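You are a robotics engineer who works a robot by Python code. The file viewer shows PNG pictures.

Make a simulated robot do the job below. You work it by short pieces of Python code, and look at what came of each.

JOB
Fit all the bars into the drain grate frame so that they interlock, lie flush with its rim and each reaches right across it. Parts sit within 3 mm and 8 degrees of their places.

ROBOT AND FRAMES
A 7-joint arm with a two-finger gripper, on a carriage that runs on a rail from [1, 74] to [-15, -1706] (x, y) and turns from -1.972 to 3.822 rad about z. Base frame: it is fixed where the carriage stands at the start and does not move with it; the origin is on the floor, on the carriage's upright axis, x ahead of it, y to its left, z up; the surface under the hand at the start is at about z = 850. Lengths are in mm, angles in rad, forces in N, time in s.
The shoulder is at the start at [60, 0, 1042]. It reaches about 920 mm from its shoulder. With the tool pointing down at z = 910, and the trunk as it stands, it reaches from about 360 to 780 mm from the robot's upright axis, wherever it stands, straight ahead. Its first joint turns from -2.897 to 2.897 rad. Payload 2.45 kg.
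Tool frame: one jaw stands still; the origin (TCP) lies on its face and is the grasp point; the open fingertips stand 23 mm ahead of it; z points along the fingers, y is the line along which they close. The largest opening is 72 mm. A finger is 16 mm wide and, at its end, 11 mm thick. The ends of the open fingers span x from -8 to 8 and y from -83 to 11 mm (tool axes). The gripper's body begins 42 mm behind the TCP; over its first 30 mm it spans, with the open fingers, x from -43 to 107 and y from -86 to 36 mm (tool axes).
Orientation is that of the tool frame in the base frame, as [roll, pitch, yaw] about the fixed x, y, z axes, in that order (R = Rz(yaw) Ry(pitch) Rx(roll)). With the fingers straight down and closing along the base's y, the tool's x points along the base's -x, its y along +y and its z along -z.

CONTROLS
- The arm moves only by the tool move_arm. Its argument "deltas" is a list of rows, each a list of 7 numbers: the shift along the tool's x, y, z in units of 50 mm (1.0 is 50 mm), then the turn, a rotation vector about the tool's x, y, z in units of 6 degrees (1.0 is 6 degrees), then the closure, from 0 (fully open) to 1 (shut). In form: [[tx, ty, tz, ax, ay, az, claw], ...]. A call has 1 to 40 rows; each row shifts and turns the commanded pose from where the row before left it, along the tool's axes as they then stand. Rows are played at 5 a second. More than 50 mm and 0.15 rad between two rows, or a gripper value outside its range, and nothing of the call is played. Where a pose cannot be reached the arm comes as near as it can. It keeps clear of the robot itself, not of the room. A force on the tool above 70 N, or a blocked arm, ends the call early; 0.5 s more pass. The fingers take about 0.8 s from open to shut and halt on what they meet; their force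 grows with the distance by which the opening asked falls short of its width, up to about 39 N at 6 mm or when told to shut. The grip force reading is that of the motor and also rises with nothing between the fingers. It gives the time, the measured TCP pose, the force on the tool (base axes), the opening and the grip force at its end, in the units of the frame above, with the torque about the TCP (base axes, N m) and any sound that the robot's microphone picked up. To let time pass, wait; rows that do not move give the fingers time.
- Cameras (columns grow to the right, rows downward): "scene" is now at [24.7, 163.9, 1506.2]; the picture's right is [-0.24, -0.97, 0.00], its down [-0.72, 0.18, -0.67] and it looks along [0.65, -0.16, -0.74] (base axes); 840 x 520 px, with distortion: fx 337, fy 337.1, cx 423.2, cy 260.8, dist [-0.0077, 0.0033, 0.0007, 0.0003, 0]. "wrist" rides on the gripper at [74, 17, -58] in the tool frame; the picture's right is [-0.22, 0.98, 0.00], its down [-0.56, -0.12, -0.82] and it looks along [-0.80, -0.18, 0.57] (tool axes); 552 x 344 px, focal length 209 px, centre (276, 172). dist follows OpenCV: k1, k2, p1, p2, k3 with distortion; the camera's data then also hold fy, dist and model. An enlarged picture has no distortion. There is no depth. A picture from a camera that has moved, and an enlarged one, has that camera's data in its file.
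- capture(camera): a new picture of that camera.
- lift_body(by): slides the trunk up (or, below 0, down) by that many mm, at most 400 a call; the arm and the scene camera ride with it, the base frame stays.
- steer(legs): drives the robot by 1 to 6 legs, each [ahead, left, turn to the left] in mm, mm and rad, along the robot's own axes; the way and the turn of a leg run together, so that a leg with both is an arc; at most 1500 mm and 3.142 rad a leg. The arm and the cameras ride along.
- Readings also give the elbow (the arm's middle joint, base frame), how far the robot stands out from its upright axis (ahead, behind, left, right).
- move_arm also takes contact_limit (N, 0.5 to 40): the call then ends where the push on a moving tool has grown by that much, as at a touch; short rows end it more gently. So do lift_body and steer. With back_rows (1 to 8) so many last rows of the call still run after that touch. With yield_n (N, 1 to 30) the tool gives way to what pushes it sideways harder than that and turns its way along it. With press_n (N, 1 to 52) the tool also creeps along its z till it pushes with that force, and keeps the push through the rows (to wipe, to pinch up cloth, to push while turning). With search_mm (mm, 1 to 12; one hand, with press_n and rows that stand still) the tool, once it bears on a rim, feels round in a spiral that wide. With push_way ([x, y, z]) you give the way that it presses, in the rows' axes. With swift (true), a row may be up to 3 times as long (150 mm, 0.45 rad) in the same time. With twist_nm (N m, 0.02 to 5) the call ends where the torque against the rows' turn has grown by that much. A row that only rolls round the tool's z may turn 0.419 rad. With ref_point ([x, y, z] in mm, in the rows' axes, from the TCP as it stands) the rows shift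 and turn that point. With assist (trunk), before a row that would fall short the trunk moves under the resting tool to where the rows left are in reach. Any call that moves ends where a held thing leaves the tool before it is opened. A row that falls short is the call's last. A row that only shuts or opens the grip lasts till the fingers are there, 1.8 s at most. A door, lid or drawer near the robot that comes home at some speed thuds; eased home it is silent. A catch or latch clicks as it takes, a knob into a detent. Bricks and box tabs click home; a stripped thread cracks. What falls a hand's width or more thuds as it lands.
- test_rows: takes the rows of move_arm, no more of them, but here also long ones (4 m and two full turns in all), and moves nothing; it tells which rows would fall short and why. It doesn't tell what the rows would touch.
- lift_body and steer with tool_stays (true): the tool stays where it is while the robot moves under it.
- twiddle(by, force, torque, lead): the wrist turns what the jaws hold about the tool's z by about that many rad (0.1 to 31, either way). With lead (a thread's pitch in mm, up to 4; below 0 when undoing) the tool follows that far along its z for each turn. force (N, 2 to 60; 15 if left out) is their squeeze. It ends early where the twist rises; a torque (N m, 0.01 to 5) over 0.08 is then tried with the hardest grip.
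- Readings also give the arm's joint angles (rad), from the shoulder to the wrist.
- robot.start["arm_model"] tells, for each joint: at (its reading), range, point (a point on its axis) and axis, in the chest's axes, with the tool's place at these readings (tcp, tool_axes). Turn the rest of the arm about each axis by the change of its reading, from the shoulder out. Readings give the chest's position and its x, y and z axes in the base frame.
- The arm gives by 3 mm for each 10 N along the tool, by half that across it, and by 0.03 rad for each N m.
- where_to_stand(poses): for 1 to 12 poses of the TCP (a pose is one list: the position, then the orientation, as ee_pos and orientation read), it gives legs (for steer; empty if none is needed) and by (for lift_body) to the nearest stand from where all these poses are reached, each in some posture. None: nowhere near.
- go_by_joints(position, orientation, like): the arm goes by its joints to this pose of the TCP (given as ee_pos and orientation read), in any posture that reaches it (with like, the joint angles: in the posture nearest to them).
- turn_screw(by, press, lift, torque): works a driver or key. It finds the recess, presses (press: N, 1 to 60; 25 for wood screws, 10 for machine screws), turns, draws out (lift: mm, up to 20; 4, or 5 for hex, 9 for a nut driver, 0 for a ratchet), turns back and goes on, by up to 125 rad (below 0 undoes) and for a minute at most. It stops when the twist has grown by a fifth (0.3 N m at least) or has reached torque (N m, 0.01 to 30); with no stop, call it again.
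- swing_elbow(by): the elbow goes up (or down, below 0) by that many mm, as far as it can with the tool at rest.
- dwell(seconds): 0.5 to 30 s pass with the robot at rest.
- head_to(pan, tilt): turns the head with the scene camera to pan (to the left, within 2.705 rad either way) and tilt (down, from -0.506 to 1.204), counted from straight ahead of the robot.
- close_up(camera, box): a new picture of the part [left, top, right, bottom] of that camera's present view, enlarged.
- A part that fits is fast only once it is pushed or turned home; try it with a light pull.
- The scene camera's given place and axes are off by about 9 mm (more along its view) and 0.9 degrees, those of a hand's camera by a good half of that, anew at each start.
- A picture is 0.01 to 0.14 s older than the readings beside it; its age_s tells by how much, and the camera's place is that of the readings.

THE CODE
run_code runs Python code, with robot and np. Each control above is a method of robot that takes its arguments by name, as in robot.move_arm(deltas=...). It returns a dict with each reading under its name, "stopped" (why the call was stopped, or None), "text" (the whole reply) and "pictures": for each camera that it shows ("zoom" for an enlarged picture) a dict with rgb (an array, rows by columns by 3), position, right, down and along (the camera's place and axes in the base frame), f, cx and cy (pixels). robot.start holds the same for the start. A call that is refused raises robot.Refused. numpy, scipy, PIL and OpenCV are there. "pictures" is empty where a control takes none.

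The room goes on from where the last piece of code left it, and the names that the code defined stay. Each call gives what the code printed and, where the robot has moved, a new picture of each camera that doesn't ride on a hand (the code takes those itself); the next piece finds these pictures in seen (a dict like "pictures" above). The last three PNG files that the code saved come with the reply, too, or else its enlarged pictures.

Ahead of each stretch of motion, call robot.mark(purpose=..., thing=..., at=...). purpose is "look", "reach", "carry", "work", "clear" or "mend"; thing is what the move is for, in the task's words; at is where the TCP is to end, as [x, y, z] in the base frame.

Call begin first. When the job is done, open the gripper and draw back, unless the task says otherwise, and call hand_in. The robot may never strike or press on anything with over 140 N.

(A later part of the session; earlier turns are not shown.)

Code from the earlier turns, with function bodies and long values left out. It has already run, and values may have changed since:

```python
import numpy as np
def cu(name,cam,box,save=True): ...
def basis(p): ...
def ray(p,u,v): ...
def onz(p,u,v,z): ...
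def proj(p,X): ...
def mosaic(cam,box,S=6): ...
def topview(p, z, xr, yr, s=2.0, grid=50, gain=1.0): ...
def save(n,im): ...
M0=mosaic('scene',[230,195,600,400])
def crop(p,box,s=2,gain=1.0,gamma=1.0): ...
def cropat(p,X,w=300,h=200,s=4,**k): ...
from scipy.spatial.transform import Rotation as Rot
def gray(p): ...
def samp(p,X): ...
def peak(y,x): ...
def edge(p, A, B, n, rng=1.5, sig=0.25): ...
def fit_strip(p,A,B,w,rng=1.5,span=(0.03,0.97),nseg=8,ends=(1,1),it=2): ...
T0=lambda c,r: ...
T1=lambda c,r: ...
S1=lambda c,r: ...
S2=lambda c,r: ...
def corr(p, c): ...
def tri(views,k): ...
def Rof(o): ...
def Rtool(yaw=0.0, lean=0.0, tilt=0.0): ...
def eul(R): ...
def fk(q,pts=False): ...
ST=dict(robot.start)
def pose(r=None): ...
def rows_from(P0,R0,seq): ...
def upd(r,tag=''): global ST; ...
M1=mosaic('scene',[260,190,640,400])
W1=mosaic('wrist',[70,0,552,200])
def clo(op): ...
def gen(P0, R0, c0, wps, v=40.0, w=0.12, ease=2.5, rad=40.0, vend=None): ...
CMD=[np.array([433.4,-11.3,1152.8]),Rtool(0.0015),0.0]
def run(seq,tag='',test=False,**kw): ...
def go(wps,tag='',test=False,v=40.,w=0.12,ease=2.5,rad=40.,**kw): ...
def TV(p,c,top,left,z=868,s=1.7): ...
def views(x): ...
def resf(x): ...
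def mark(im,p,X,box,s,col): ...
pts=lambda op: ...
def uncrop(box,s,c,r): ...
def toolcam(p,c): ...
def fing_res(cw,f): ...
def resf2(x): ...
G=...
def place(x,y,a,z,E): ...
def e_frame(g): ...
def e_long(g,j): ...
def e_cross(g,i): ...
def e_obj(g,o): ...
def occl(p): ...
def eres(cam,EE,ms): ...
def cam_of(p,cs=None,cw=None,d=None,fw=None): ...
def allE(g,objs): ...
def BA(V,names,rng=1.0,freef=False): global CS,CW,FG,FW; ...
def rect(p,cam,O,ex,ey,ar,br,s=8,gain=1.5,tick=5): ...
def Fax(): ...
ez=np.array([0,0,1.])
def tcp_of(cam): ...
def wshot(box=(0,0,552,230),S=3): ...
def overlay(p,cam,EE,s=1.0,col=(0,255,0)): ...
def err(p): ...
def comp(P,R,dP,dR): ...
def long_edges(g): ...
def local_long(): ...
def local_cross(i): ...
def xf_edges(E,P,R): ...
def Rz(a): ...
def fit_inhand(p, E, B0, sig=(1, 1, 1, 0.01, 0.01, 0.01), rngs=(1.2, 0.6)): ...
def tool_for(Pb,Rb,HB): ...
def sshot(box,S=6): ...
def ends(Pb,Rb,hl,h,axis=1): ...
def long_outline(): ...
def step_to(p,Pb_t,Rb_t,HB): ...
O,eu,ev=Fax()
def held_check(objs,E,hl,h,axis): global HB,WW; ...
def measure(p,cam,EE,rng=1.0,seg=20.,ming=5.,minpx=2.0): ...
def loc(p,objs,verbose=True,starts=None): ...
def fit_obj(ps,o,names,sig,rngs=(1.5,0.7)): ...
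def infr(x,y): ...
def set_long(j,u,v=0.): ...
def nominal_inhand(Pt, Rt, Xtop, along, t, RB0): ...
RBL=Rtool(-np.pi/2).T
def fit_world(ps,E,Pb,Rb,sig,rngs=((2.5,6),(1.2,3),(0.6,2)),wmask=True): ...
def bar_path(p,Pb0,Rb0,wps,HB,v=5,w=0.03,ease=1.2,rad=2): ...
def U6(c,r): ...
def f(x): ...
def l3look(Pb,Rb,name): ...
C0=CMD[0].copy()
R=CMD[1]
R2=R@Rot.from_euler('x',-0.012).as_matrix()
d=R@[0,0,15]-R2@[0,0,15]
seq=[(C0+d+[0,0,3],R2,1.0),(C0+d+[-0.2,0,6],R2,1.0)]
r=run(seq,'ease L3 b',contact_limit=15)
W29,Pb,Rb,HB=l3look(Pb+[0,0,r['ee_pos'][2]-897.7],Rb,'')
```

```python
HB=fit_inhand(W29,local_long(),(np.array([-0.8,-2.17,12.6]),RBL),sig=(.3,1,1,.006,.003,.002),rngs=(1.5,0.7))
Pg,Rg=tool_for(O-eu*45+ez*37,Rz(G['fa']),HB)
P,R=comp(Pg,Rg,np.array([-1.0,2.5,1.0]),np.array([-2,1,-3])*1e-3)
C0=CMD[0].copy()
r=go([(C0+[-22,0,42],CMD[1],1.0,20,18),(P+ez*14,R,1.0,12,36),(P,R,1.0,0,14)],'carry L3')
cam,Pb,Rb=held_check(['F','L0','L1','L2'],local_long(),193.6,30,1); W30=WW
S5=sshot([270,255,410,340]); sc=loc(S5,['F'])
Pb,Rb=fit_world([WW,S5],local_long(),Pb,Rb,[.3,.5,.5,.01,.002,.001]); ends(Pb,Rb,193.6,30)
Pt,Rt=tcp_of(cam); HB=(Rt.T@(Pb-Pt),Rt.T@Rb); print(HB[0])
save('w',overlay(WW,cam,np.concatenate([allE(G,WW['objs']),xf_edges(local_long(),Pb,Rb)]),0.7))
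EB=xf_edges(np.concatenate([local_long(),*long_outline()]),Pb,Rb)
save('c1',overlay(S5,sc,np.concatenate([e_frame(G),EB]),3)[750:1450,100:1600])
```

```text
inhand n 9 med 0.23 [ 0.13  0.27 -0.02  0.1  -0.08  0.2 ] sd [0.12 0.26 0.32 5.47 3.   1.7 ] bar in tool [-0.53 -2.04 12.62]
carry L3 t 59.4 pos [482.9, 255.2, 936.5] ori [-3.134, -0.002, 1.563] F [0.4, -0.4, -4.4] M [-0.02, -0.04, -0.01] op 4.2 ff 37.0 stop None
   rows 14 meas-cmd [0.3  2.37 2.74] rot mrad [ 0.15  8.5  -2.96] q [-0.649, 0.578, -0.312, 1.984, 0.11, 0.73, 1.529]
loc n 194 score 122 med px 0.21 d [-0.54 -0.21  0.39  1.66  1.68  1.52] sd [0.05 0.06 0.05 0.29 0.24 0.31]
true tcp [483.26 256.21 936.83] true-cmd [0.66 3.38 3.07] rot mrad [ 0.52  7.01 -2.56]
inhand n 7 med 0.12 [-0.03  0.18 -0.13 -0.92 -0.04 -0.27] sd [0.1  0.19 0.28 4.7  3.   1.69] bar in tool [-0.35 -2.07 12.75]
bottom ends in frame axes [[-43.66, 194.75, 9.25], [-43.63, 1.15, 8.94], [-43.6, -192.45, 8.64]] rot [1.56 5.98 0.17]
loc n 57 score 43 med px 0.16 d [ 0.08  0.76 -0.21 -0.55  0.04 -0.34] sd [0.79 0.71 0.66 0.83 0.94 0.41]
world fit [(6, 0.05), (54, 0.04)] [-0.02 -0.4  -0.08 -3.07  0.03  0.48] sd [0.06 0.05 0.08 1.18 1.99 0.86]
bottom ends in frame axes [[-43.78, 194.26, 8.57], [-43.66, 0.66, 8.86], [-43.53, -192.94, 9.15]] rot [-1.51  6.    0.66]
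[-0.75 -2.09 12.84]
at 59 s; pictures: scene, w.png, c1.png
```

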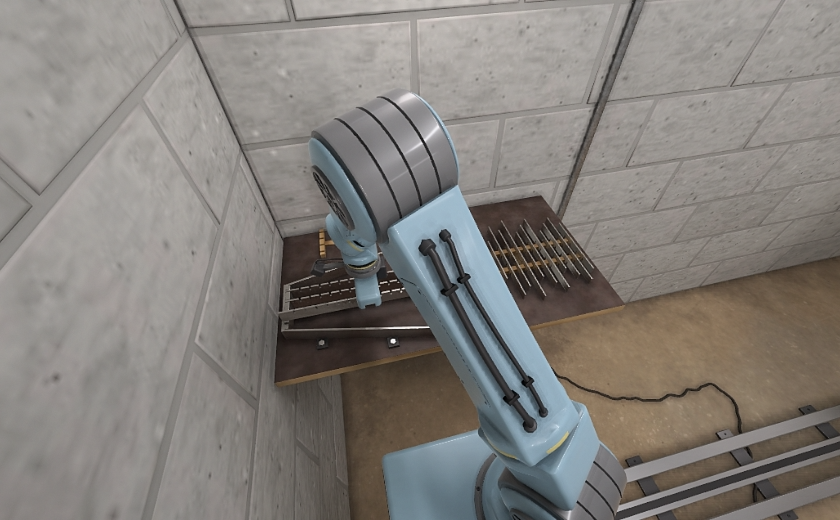

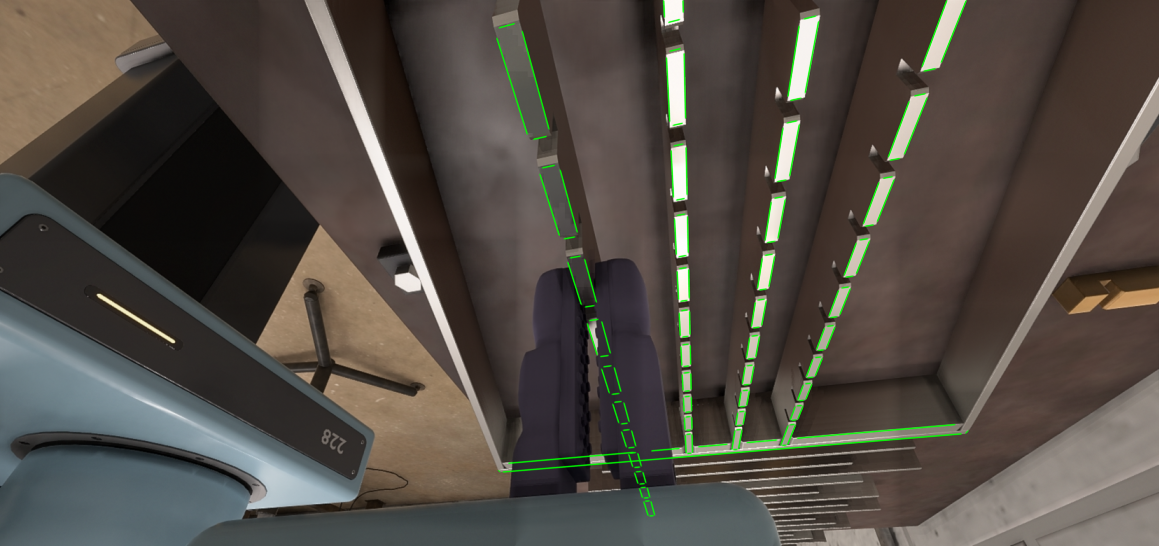

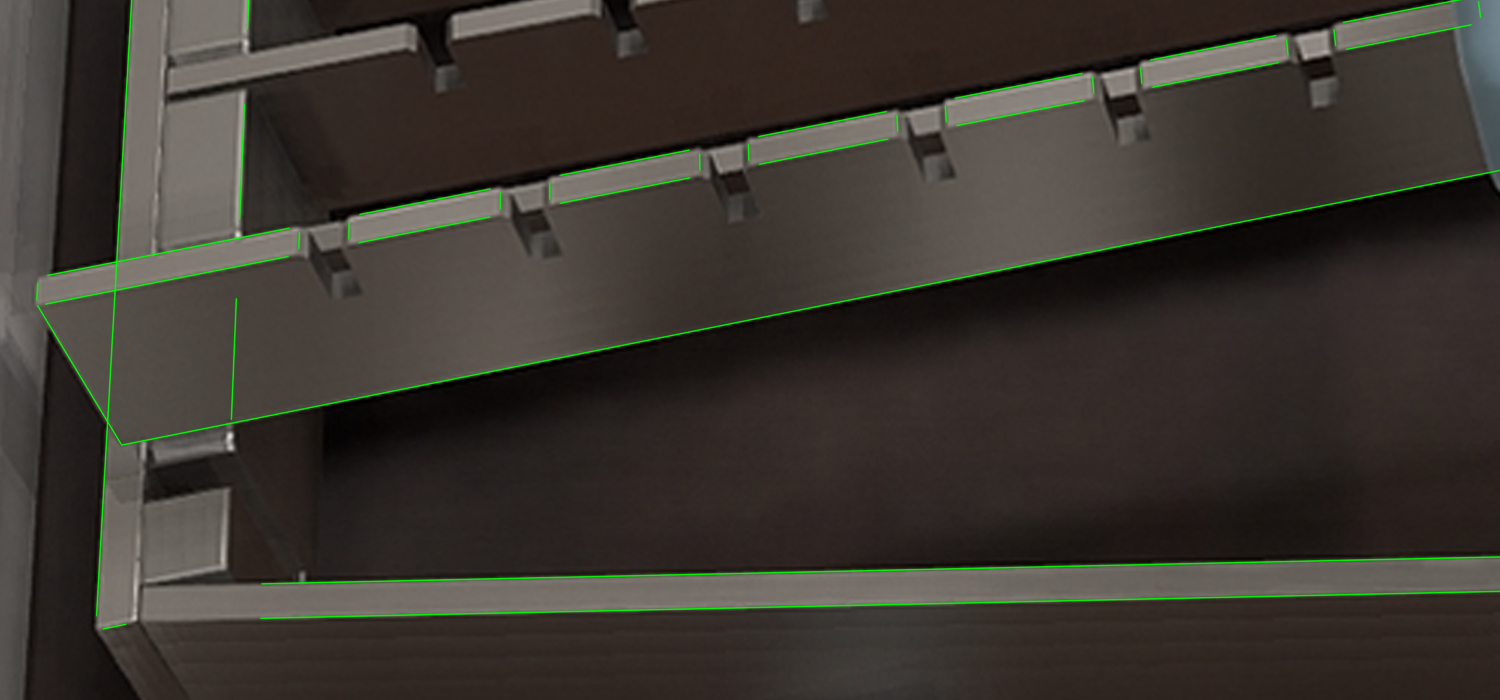

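```python
loc(W30,['F','L0','L1']); fit_obj([W30,S5],'L2',['Lx2','Ly2','La2'],[1,1,.002]); print(infr(G['Lx2'],G['Ly2']))
def held2(objs,W=None,S=None):
    global HB
    if W is None: W=wshot((0,0,552,260)); S=sshot([270,255,410,340])
    cam=loc(W,objs); loc(S,['F']); Pt,Rt=tcp_of(cam)
    Pb,Rb=fit_world([W,S],local_long(),Pt+Rt@HB[0],Rt@HB[1],[.3,.5,.5,.01,.002,.001]); ends(Pb,Rb,193.6,30)
    HB=(Rt.T@(Pb-Pt),Rt.T@Rb); print(HB[0])
    EB=xf_edges(np.concatenate([local_long(),*long_outline()]),Pb,Rb)
    save('c1',overlay(S,cam_of(S),np.concatenate([e_frame(G),EB]),2)[400:,:1400])
    return W,Pb,Rb
W30,Pb,Rb=held2(['F','L0','L1','L2'],W30,S5)
seq=bar_path(W30,Pb,Rb,[(O-eu*44.8+ev*0.55+ez*31.5,Rz(G['fa']))],HB)
r=run(seq,'lower L3')
W31,Pb,Rb=held2(['F','L0','L1','L2'])
```

```text
loc n 154 score 104 med px 0.16 d [-0.51 -0.19  0.39  1.53  1.58  1.19] sd [0.06 0.06 0.05 0.3  0.26 0.34]
L2 [40, 19] {'Lx2': 509.9705, 'Ly2': 254.3722, 'La2': -0.0096} sd [0.0378, 0.0367, 0.0003]
(-14.57, -0.21)
loc n 195 score 130 med px 0.17 d [-0.43 -0.22  0.35  1.37  1.23  1.26] sd [0.06 0.06 0.04 0.28 0.26 0.29]
loc n 57 score 43 med px 0.16 d [ 0.08  0.76 -0.21 -0.55  0.04 -0.34] sd [0.79 0.71 0.66 0.83 0.94 0.41]
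world fit [(7, 0.11), (54, 0.04)] [ 0.01  0.01 -0.13  0.42  0.01  0.4 ] sd [0.06 0.05 0.08 1.18 1.99 0.86]
bottom ends in frame axes [[-43.77, 194.28, 8.53], [-43.61, 0.68, 8.77], [-43.44, -192.92, 9.02]] rot [-1.27  6.54  0.84]
[-0.74 -2.09 12.96]
true tcp [483.32 256.21 936.87] true-cmd [0.73 3.38 3.1 ] rot mrad [ 0.34  7.53 -2.78]
lower L3 t 60.4 pos [482.3, 253.6, 926.0] ori [3.14, 0.002, 1.564] F [1.5, 0.4, -4.1] M [0.04, -0.02, 0.05] op 4.2 ff 36.9 stop None
   rows 3 meas-cmd [ 1.18  0.95 -0.5 ] rot mrad [-5.15  5.89 -1.17] q [-0.648, 0.592, -0.307, 2.002, 0.129, 0.686, 1.532]
loc n 192 score 124 med px 0.19 d [-0.43  1.48  0.34  0.97 -0.98  1.42] sd [0.06 0.05 0.04 0.29 0.25 0.28]
loc n 54 score 41 med px 0.13 d [-0.03  0.36  0.29 -1.14 -0.1  -0.37] sd [0.79 0.74 0.68 0.9  0.94 0.41]
world fit [(7, 0.18), (51, 0.05)] [ 0.01  0.02 -0.07  0.65  0.02  0.23] sd [0.06 0.05 0.09 1.2  1.99 0.85]
bottom ends in frame axes [[-44.96, 192.73, -1.75], [-44.57, -0.86, -1.06], [-44.18, -194.46, -0.36]] rot [-3.57 -2.39  2.03]
[-0.72 -2.08 13.03]
at 60 s; pictures: scene, c1.png
```

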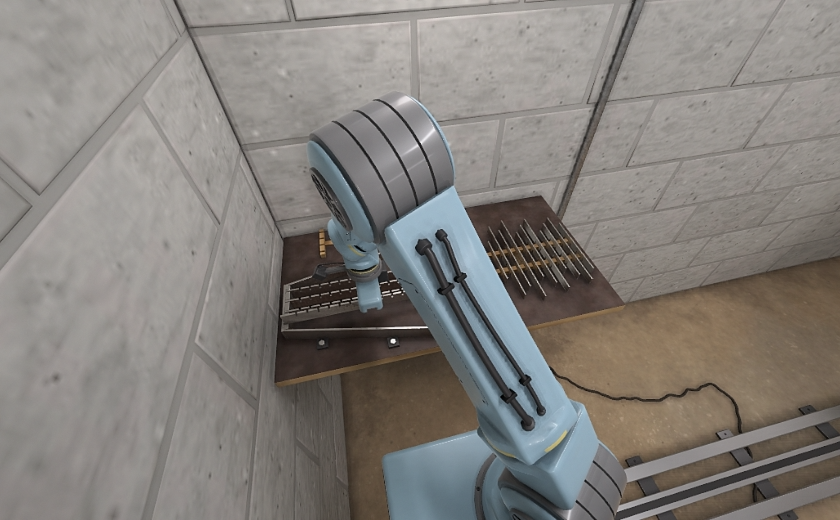

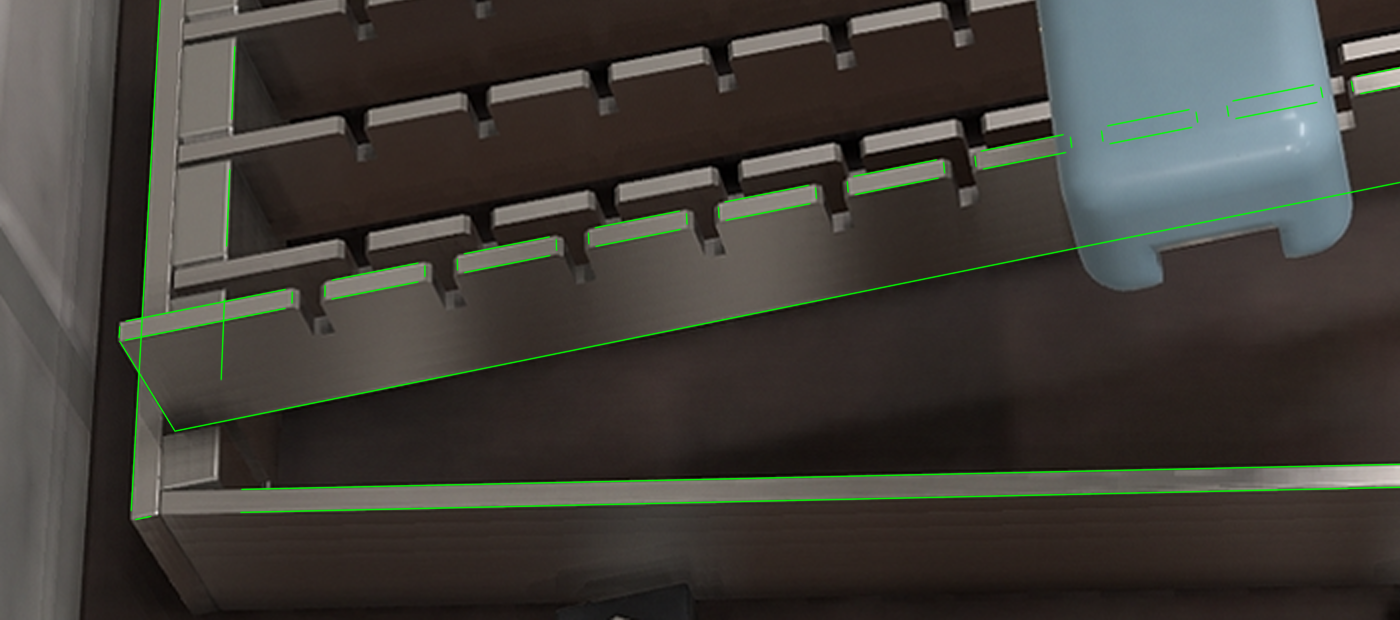

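```python
C0=CMD[0].copy(); R=CMD[1]
r=run([(C0+[0,1.5,0.2],R,1.0),(C0+[0,1.5,-1],R,1.0),(C0+[0,1.5,-3.5],R,1.0)],'enter L3')
W32,Pb,Rb=held2(['F','L0','L1','L2'])
```

```text
enter L3 t 61.4 pos [480.4, 256.1, 924.4] ori [3.139, 0.0, 1.562] F [2.0, -2.3, -2.2] M [-0.1, -0.08, -0.07] op 4.2 ff 37.1 stop None
   rows 3 meas-cmd [-0.72  1.95  1.4 ] rot mrad [-3.15  4.88 -3.16] q [-0.649, 0.593, -0.305, 2.005, 0.136, 0.675, 1.536]
loc n 191 score 124 med px 0.18 d [ 0.26  1.23  0.37  2.25 -1.18  1.06] sd [0.06 0.05 0.04 0.29 0.25 0.28]
loc n 56 score 42 med px 0.16 d [ 0.03  0.28  0.42 -1.18  0.19 -0.08] sd [0.78 0.72 0.67 0.87 0.94 0.41]
world fit [(8, 0.17), (52, 0.05)] [ 0.    0.06 -0.01  0.05  0.04  0.11] sd [0.05 0.05 0.08 1.16 1.99 0.81]
bottom ends in frame axes [[-45.59, 194.0, -3.39], [-45.47, 0.4, -3.1], [-45.35, -193.2, -2.81]] rot [-1.51 -4.55  0.62]
[-0.65 -2.08 13.05]
at 61 s; pictures: scene, c1.png
```

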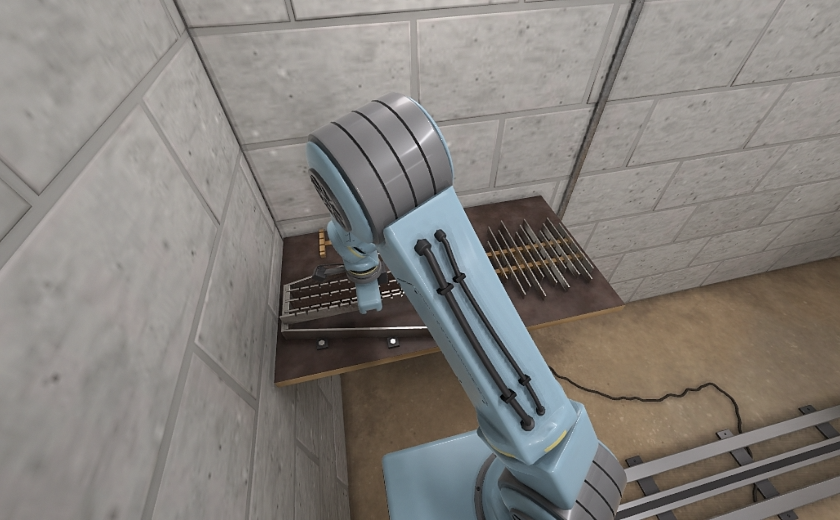

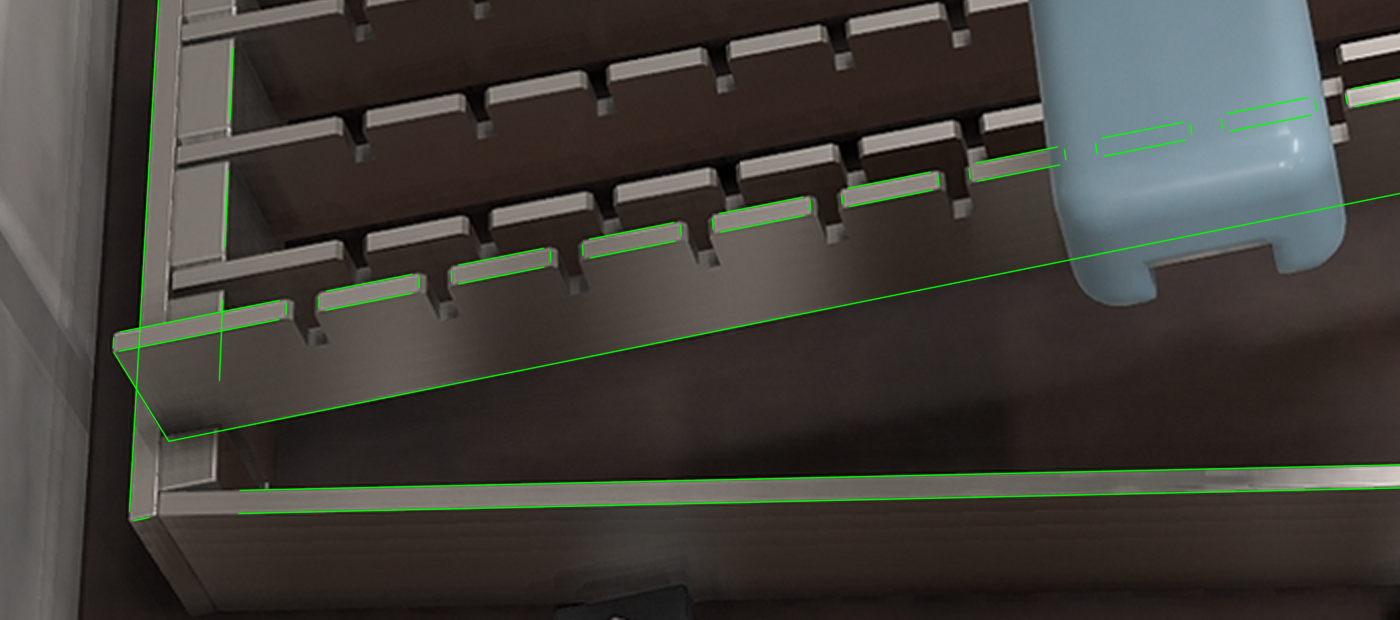

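```python
C0=CMD[0].copy(); R=CMD[1]
r=go([(C0+[0.7,-0.5,-3],R,1.0),(C0+[1.2,0,-28.5],R,1.0)],'home L3',v=5,ease=1,rad=1,contact_limit=14)
W33,Pb,Rb=held2(['F','L0','L1','L2'])
```

```text
home L3 t 63.0 pos [481.1, 256.1, 898.6] ori [3.141, 0.006, 1.561] F [-2.2, -5.5, 4.6] M [-0.34, 0.04, -0.01] op 4.2 ff 37.5 stop None
   rows 7 meas-cmd [-1.22  1.95  4.1 ] rot mrad [-9.13  6.93 -4.18] q [-0.635, 0.651, -0.286, 2.007, 0.175, 0.616, 1.536]
loc n 169 score 103 med px 0.22 d [ 0.24  0.29 -0.01 -1.13  0.01  0.6 ] sd [0.05 0.05 0.04 0.29 0.25 0.28]
loc n 63 score 48 med px 0.14 d [ 0.2   0.89 -0.47 -0.52 -0.02 -0.23] sd [0.78 0.7  0.64 0.81 0.93 0.39]
world fit [(9, 0.13), (50, 0.05)] [ 0.01  0.06 -0.   10.72 -0.05 -0.06] sd [0.05 0.05 0.08 1.25 1.99 0.84]
bottom ends in frame axes [[-44.33, 194.01, -29.97], [-44.5, 0.41, -29.8], [-44.66, -193.19, -29.63]] rot [-0.88 -1.48 -0.85]
[-0.59 -2.07 13.05]
at 63 s; pictures: scene, c1.png
```

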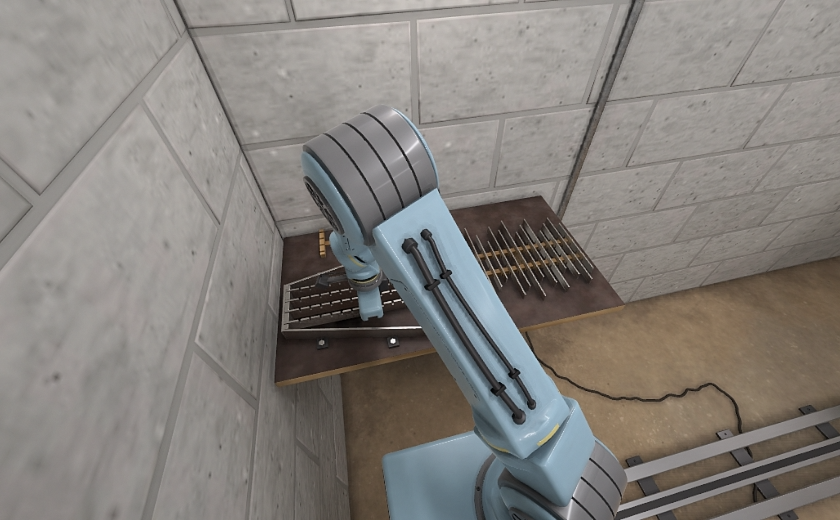

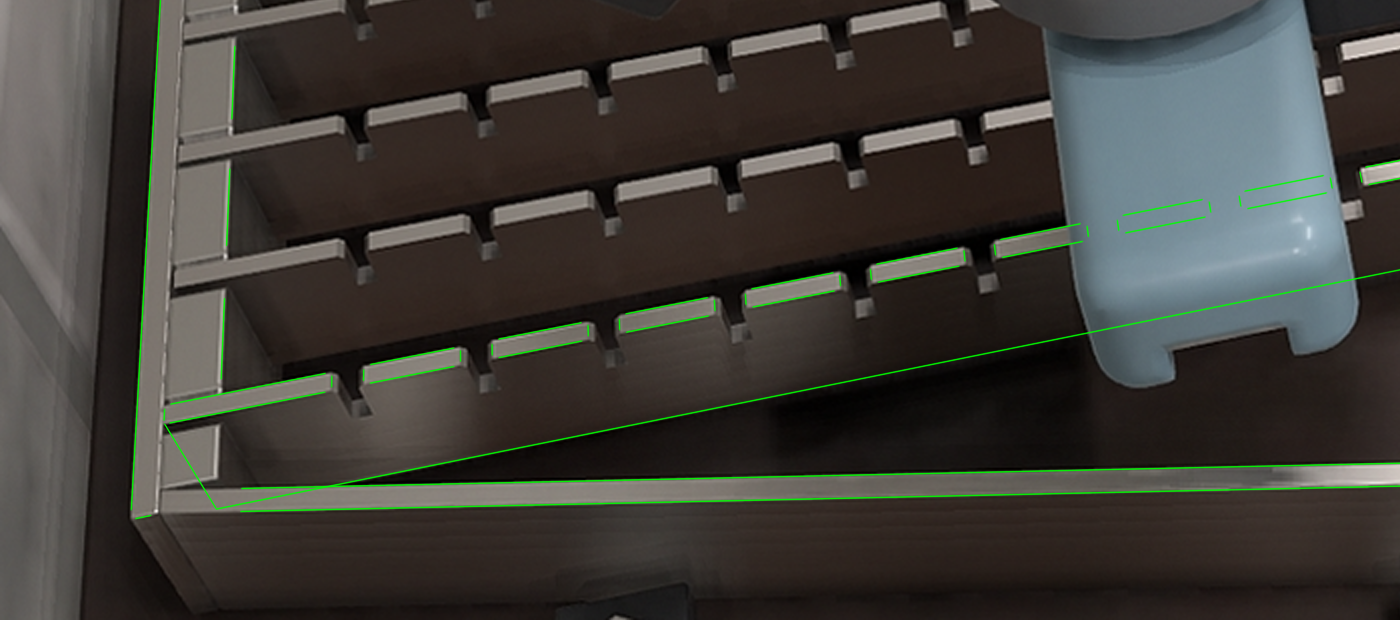

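```python
set_long(3,-44.5,0.41)
save('c1',np.concatenate([rect(M,cam_of(M),[804+0.0076*(0-250),0,0],[0.0076,1,0],ez,(380,520),(850,960),4.5,1.3,10) for M in(M0,M1)],1))
ims=[]
for M in (M1,W1):
  for i in(12,10):
    a=G[f'ca{i}']; d=np.array([np.cos(a),np.sin(a),0]); n=np.array([-np.sin(a),np.cos(a),0])
    ims.append(rect(M,cam_of(M),np.array([G[f'cx{i}'],G[f'cy{i}'],G['zc']])+n*1.5,d,ez,(-65,65),(-24,4),10,1.5))
save('c2',np.concatenate(ims,0))
KOF={i:int(round((101.45-G[f'cl{i}'])/5)) for i in range(15)}; ORDER=sorted(KOF,key=KOF.get); print([(i,KOF[i],round(G[f'cl{i}'],1),round(G['si']+G['sb']*(KOF[i]*G['q']+1.5+0.2)-G[f'cl{i}'],2)) for i in ORDER])
```

```text
[(7, -7, np.float64(136.5), np.float64(0.87)), (2, -6, np.float64(131.4), np.float64(0.92)), (10, -5, np.float64(126.5), np.float64(0.87)), (5, -4, np.float64(121.5), np.float64(0.87)), (13, -3, np.float64(116.5), np.float64(0.85)), (0, -2, np.float64(111.4), np.float64(0.95)), (9, -1, np.float64(106.5), np.float64(0.85)), (6, 0, np.float64(101.5), np.float64(0.84)), (12, 1, np.float64(96.5), np.float64(0.84)), (3, 2, np.float64(91.4), np.float64(0.88)), (14, 3, np.float64(86.4), np.float64(0.86)), (8, 4, np.float64(81.4), np.float64(0.84)), (1, 5, np.float64(76.4), np.float64(0.89)), (11, 6, np.float64(71.4), np.float64(0.83)), (4, 7, np.float64(66.4), np.float64(0.86))]
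at 63 s; pictures: c1.png, c2.png
```

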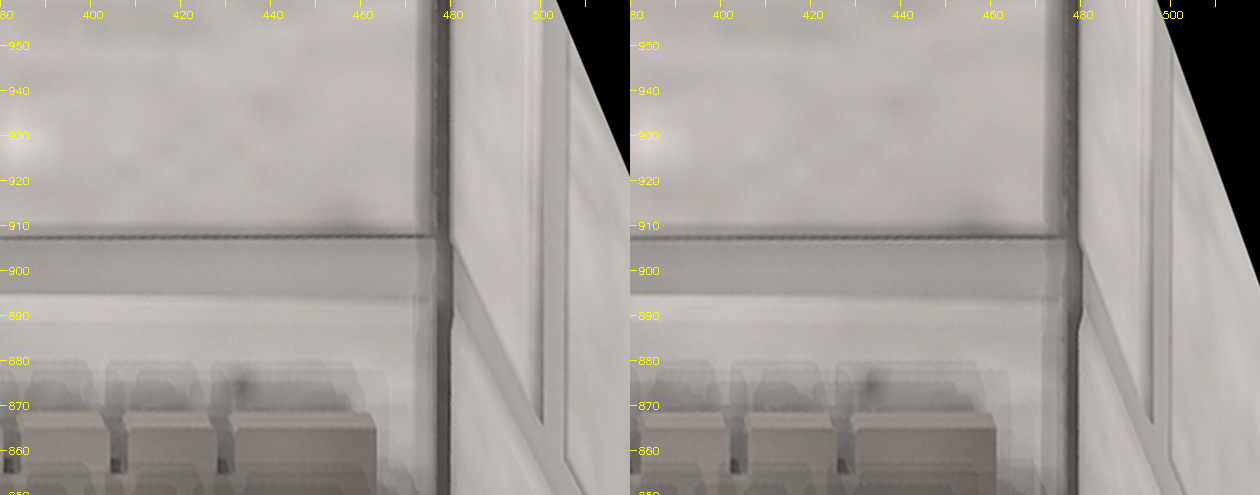

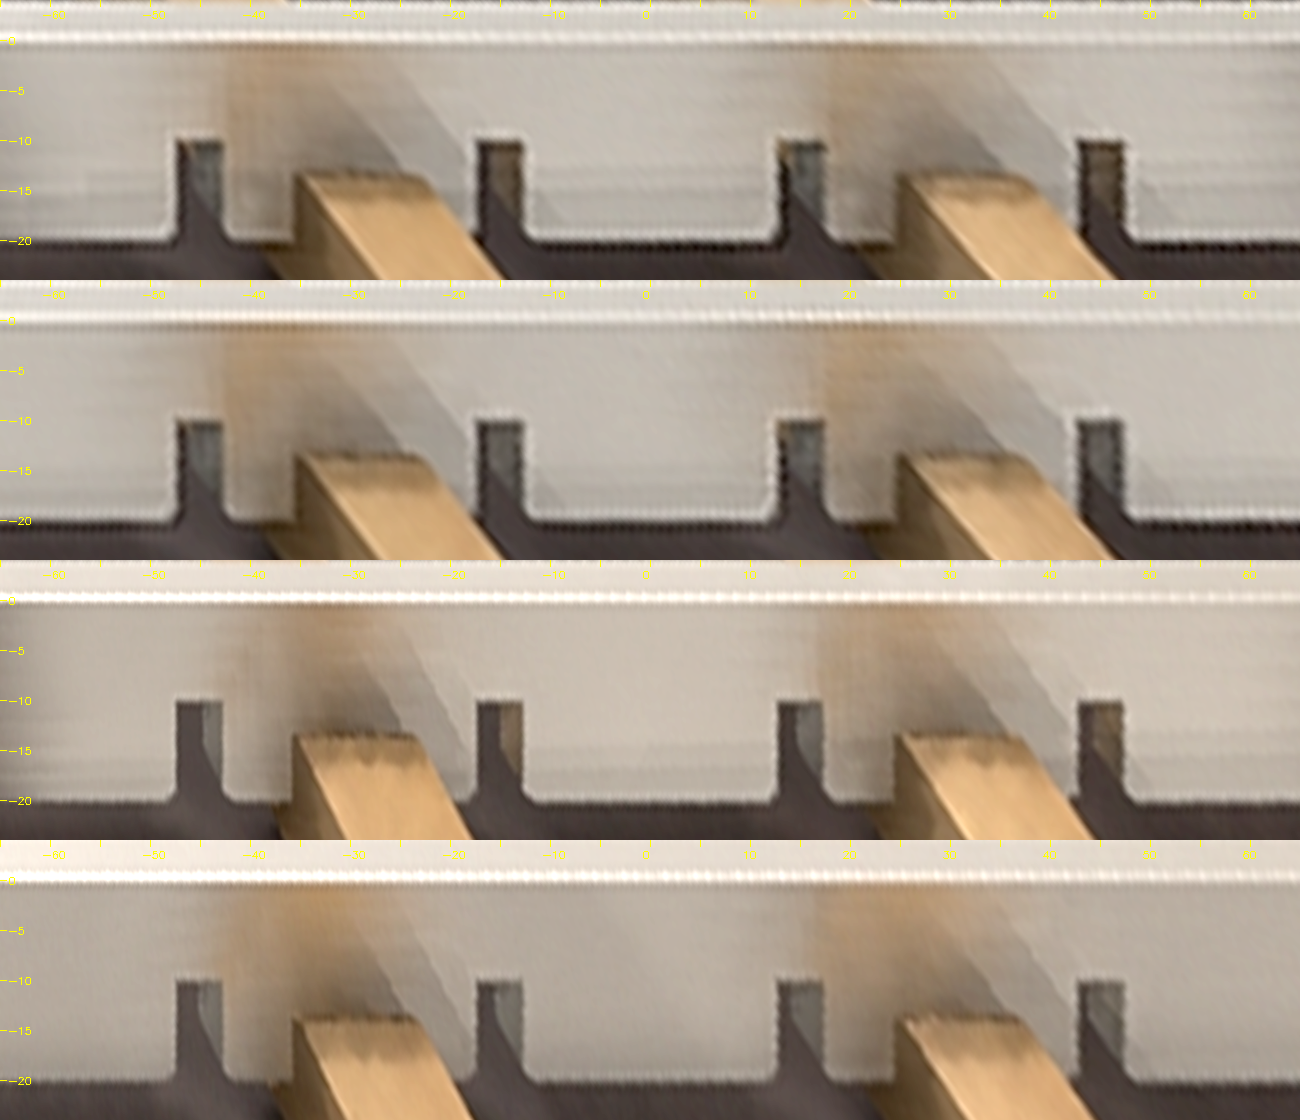

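```python
robot.mark(purpose='clear',thing='fourth long bar',at=[483,255,935])
P1=CMD[0]+[-0.5,-0.9,3.0]; R1=CMD[1]; OP=clo(9)
r=run([(P1,R1,1.0),(P1,R1,OP)],'release L3')
INRACK=set(range(15)); PLACED=[]
RBC=Rtool(0).T
def rack_grasp(i):
    a=G[f'ca{i}']; n=np.array([-np.sin(a),np.cos(a),0]); return np.array([G[f'cx{i}'],G[f'cy{i}'],G['zc']+9])+n*1.62,Rtool(a),n
def objs_now(skip=None): return ['F','L0','L1','L2','L3']+[f'c{j}' for j in sorted(INRACK|set(PLACED)) if j!=skip]
ER=[np.array([-1.0,0.5,1.0]),np.array([0,1,0])*1e-3]
def to_rack(i,first=False):
    global WH
    Pg,Rg,n=rack_grasp(i); robot.mark(purpose='reach',thing='cross bar of %d mm'%round(2*G[f'cl{i}']),at=Pg.round(1).tolist())
    P,R=comp(Pg+n*2.3+ez*23,Rg,*ER); P1=CMD[0].copy(); R1=CMD[1]; s=R1[:,1]*1.5
    r=go([(P1+s+ez*3,R1,OP,2,10),(P1+s+ez*42,R1,OP,18,25),(P+ez*26,R,OP,16,45),(P,R,OP,0,16)],'hover c%d'%i)
    WH=wshot((0,0,552,230)); cam=loc(WH,objs_now()); dP,dR=err(WH); ER[:]=[dP,dR]
    print('jaw clearance %.2f'%((tcp_of(cam)[0]-Pg)@n))
    return cam
cam=to_rack(7)
save('w',overlay(WH,cam,allE(G,WH['objs']),0.9))
```

```text
release L3 t 63.9 pos [481.8, 255.8, 898.6] ori [3.138, -0.004, 1.56] F [0.1, 0.2, 1.3] M [0.0, -0.02, 0.02] op 8.1 ff 0.0 stop None
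   rows 2 meas-cmd [-0.02  2.55  1.1 ] rot mrad [ 0.84  3.85 -5.16] q [-0.627, 0.644, -0.279, 2.012, 0.183, 0.609, 1.527]
hover c7 t 68.0 pos [549.4, -137.3, 908.3] ori [3.138, -0.005, 3.127] F [-0.3, 1.2, 0.5] M [0.02, 0.04, -0.03] op 8.1 ff 0.0 stop None
   rows 19 meas-cmd [-3.57  0.77  2.33] rot mrad [ 3.65  5.96 -7.24] q [0.492, 0.733, 0.136, 1.73, -0.353, 0.808, -0.478]
loc n 250 score 183 med px 0.18 d [-0.06 -0.33  0.44  0.49  0.01 -0.67] sd [0.04 0.06 0.05 0.27 0.2  0.17]
true tcp [ 551.73 -137.2   908.39] true-cmd [-1.24  0.87  2.43] rot mrad [ 3.29  5.41 -7.65]
jaw clearance 2.67
at 68 s; pictures: scene, w.png
```

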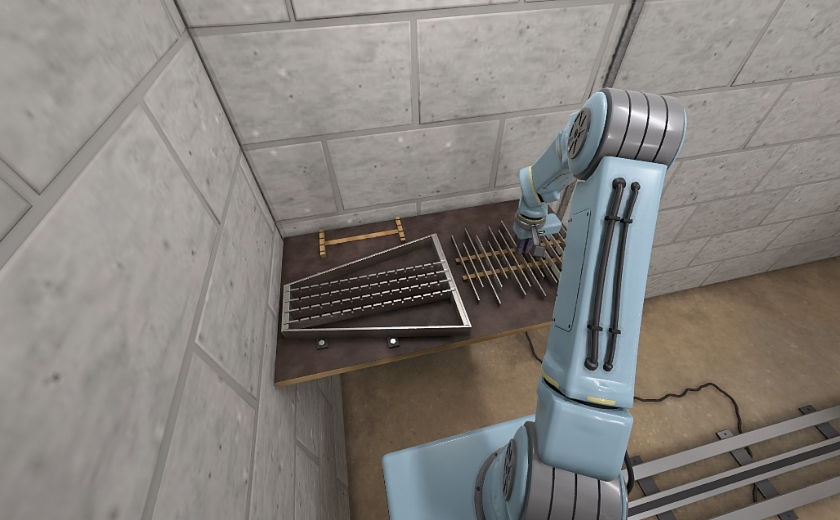

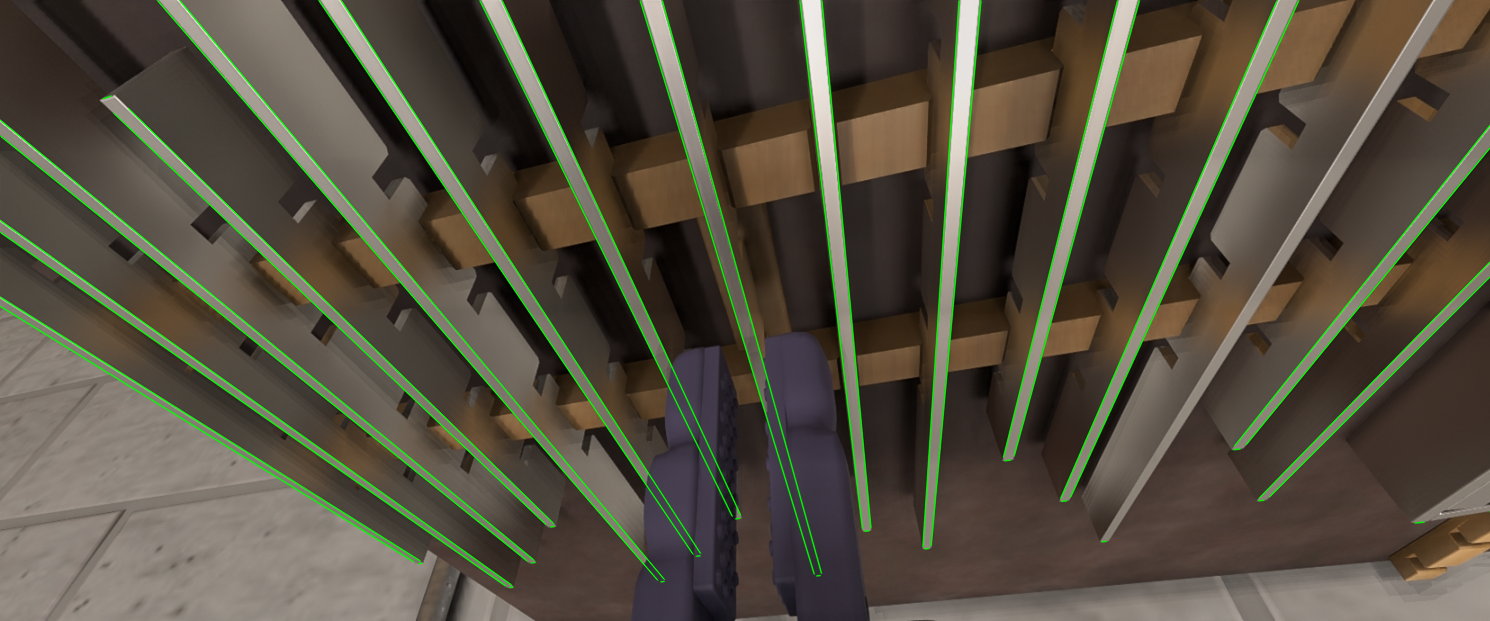

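```python
SF=sshot([270,225,480,345]); sc=loc(SF,['F'])
for j in range(4):
    fit_obj([SF],f'L{j}',[f'Lx{j}',f'Ly{j}',f'La{j}'],[1,1,.002]); print(infr(G[f'Lx{j}'],G[f'Ly{j}']))
save('c1',SF['rgb'])
def grip(i):
    global WG,HB
    Pg,Rg,n=rack_grasp(i); P,R=comp(Pg,Rg,ER[0]+[0,0,-0.5],ER[1])
    seq=gen(*CMD,[(P+n*2.2+ez*14,R,OP),(P+n*2.0+ez*3,R,OP),(P,R,OP)],v=10,rad=3,ease=1.5)+[(P,R,1.0)]
    r=run(seq,'grip c%d'%i)
    WG=wshot((0,0,552,230)); cam=loc(WG,objs_now(i)); err(WG); Pt,Rt=tcp_of(cam)
    a=G[f'ca{i}']; B0=nominal_inhand(Pt,Rt,[G[f'cx{i}'],G[f'cy{i}'],G['zc']],np.array([np.cos(a),np.sin(a),0]),3,RBC)
    HB=fit_inhand(WG,local_cross(i),B0,sig=(.2,.3,.2,.002,.002,.003))
    return cam,Pt+Rt@HB[0],Rt@HB[1]
cam,Pb,Rb=grip(7)
save('w',overlay(WG,cam,np.concatenate([allE(G,WG['objs']),xf_edges(local_cross(7),Pb,Rb)]),0.7))
```

```text
loc n 150 score 116 med px 0.16 d [-0.76  1.54  1.38  0.08  0.17 -0.2 ] sd [0.47 0.26 0.14 0.31 0.55 0.19]
L0 [67] {'Lx0': 569.3429, 'Ly0': 254.705, 'La0': -0.0077} sd [0.0325, 0.0309, 0.0003]
(44.79, 0.58)
L1 [68] {'Lx1': 539.3236, 'Ly1': 254.7027, 'La1': -0.0078} sd [0.0316, 0.0298, 0.0003]
(14.78, 0.34)
L2 [67] {'Lx2': 510.0432, 'Ly2': 254.475, 'La2': -0.0079} sd [0.0307, 0.0298, 0.0003]
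(-14.5, -0.11)
L3 [67] {'Lx3': 479.9351, 'Ly3': 255.3704, 'La3': -0.008} sd [0.0298, 0.0295, 0.0003]
(-44.62, 0.56)
grip c7 t 69.8 pos [550.8, -139.3, 883.8] ori [-3.132, 0.0, 3.133] F [0.5, -3.4, 0.0] M [-0.09, -0.01, 0.02] op 2.9 ff 36.8 stop None
   rows 5 meas-cmd [-2.39  1.44  1.76] rot mrad [-6.3   5.44 -8.91] q [0.483, 0.775, 0.124, 1.74, -0.349, 0.735, -0.45]
loc n 233 score 172 med px 0.19 d [-0.71 -0.13  0.64 -0.19 -0.64  0.85] sd [0.04 0.07 0.09 0.23 0.19 0.18]
true tcp [ 551.85 -139.45  883.41] true-cmd [-1.34  1.29  1.37] rot mrad [-5.52  3.71 -7.49]
inhand n 11 med 0.35 [ 0.    0.03 -0.03  0.04 -0.15 -0.32] sd [0.2  0.1  0.2  2.   1.99 2.03] bar in tool [-0.09 -1.64  8.5 ]
at 70 s; pictures: scene, c1.png, w.png
```

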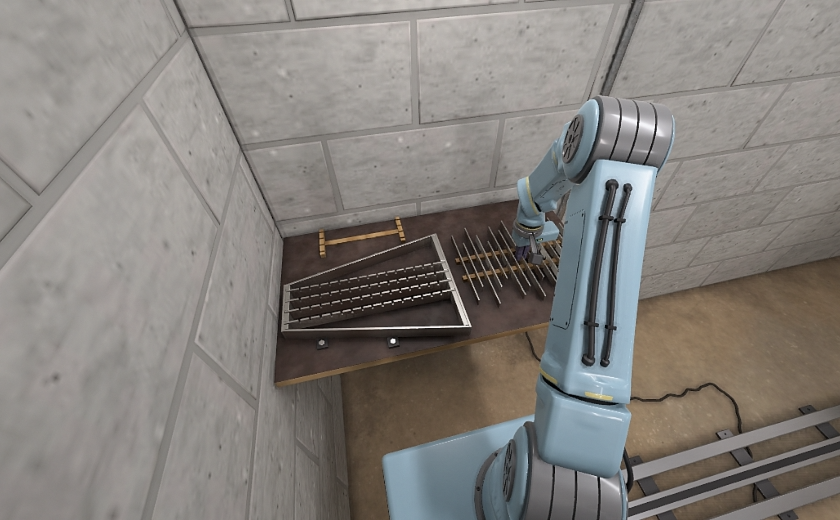

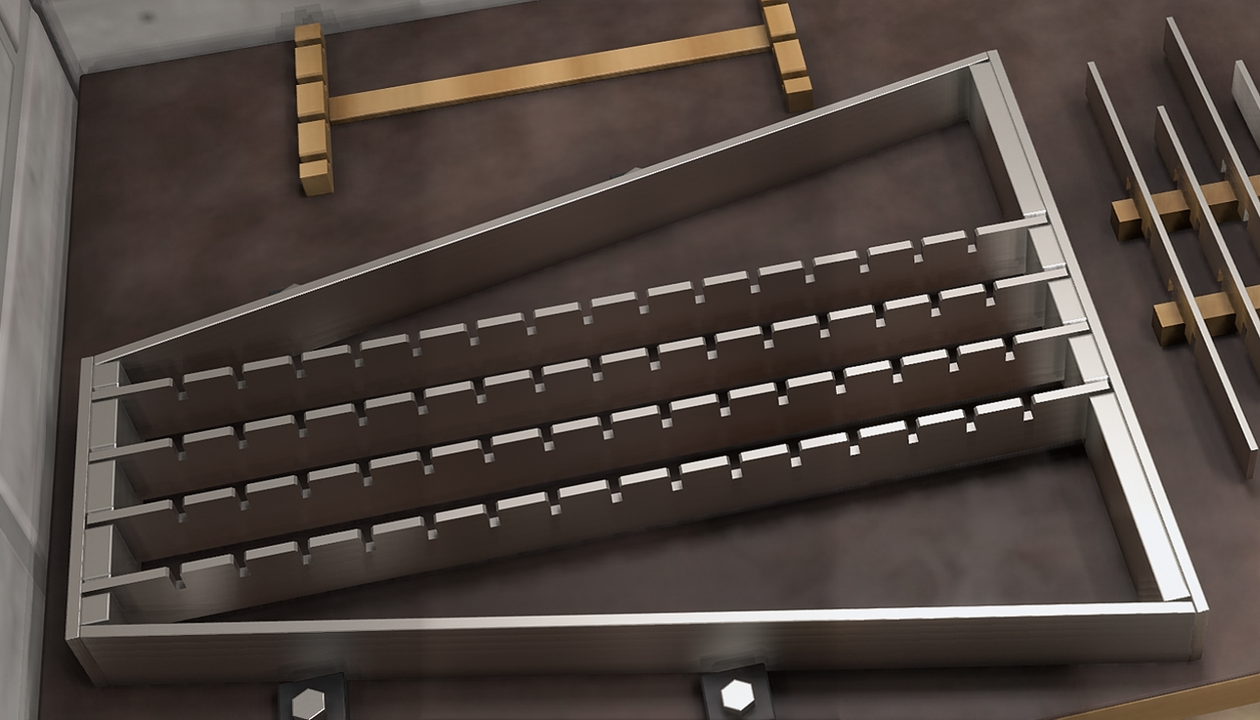

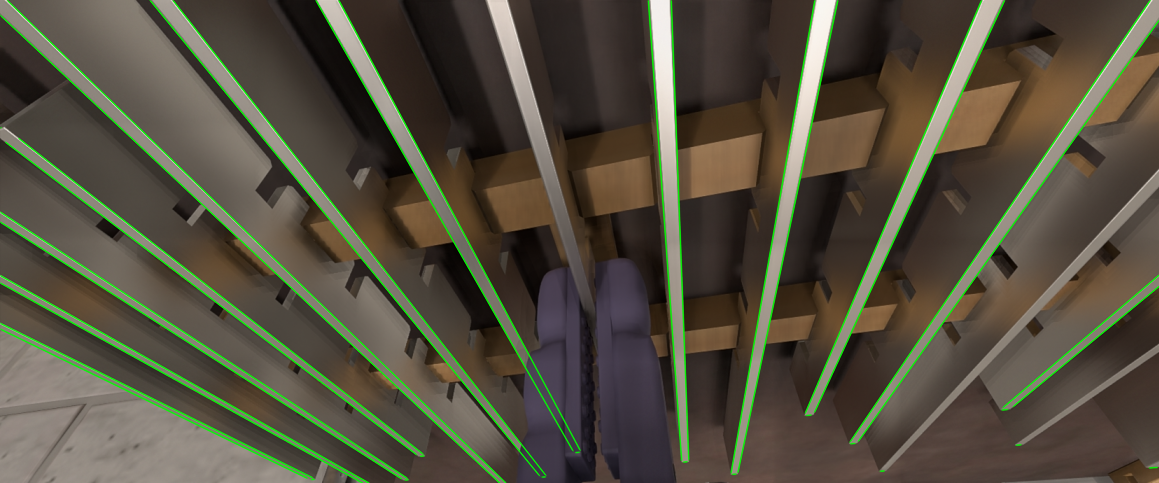

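```python
U0,V0=0.12,0.25
EF=[np.array([-1.0,2.0,1.5]),np.array([-3,3,-5])*1e-3]
def cross_target(i,dz=0.,dv=0.,du=0.):
    O,eu,ev=Fax(); return O+eu*(U0+du)+ev*(KOF[i]*G['q']+V0+dv)+ez*(dz+0.15),Rz(G['fa'])
def look_cross(i,box=(0,0,552,230)):
    global WW,HB
    WW=wshot(box); cam=loc(WW,objs_now(i)); dP,dR=err(WW)
    HB=fit_inhand(WW,local_cross(i),HB,sig=(.1,.3,.2,.002,.003,.003))
    Pt,Rt=tcp_of(cam); Pb,Rb=Pt+Rt@HB[0],Rt@HB[1]
    O,eu,ev=Fax(); Rf=np.array([eu,ev,ez]); e=Rf@(Pb+Rb@[0,0,-20]-cross_target(i,0)[0])
    print('BAR bottom off target (u,v,z above rim)',e,'rot',Rot.from_matrix(Rf@Rb).as_rotvec()*1e3)
    return cam,Pb,Rb,e,dP,dR
def carry(i):
    Pg,Rg=tool_for(*cross_target(i,26,-2.5),HB); robot.mark(purpose='carry',thing='cross bar of %d mm into notch row %d'%(round(2*G[f'cl{i}']),KOF[i]+8),at=tool_for(*cross_target(i),HB)[0].round(1).tolist())
    P,R=comp(Pg,Rg,*EF); C0=CMD[0].copy(); s=np.array([0,np.clip(ST['wrist_force'][1]*0.18,-1,1),0])
    r=go([(C0+s+ez*3,CMD[1],1.0,2,10),(C0+s+ez*56,CMD[1],1.0,20,22),(P+ez*20,R,1.0,13,42),(P,R,1.0,0,12)],'carry c%d'%i)
    INRACK.discard(i)
    cam,Pb,Rb,e,dP,dR=look_cross(i); EF[:]=[dP,dR]
    return cam,Pb,Rb,e
cam,Pb,Rb,e=carry(7)
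save('w',overlay(WW,cam,np.concatenate([allE(G,WW['objs']),xf_edges(local_cross(7),Pb,Rb)]),0.9))
def scene_cross(i,Pb,Rb):
    c=cam_of(M1); u=(proj(c,[Pb+Rb@[-G[f'cl{i}'],0,0],Pb+Rb@[G[f'cl{i}'],0,0]])-[M1['cx'],M1['cy']])/6+[423.2,260.8]; m=u.mean(0)
    S=sshot([m[0]-70,m[1]-55,m[0]+70,m[1]+55]); sc=loc(S,['F','L0','L1','L2','L3'])
    im=overlay(S,sc,xf_edges(local_cross(i),Pb,Rb),1.5); save('c1',im); return S
S5=scene_cross(7,Pb,Rb)
```

```text
carry c7 t 72.7 pos [524.8, 92.3, 918.7] ori [3.142, -0.006, 3.132] F [-0.6, -0.4, -1.3] M [0.03, 0.01, 0.02] op 2.9 ff 36.4 stop None
   rows 13 meas-cmd [0.47 1.65 0.41] rot mrad [-3.32 10.58 -7.28] q [0.044, 0.6, 0.122, 1.981, -0.291, 0.663, -0.005]
loc n 351 score 207 med px 0.26 d [-0.25  0.02 -0.72 -1.16 -1.09 -0.06] sd [0.03 0.03 0.02 0.19 0.19 0.11]
true tcp [525.44  92.11 919.41] true-cmd [1.11 1.47 1.12] rot mrad [ 0.04  8.42 -4.9 ]
inhand n 11 med 0.43 [ 0.   -0.07 -0.02  0.04 -0.21  0.12] sd [0.1  0.1  0.2  2.   2.97 2.04] bar in tool [-0.09 -1.71  8.51]
BAR bottom off target (u,v,z above rim) [ 1.96 -3.    5.6 ] rot [3.05 5.23 0.2 ]
loc n 172 score 156 med px 0.07 d [-0.41  1.35  1.1  -0.22 -0.27  0.29] sd [0.53 0.35 0.19 0.43 0.65 0.31]
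at 73 s; pictures: scene, w.png, c1.png
```

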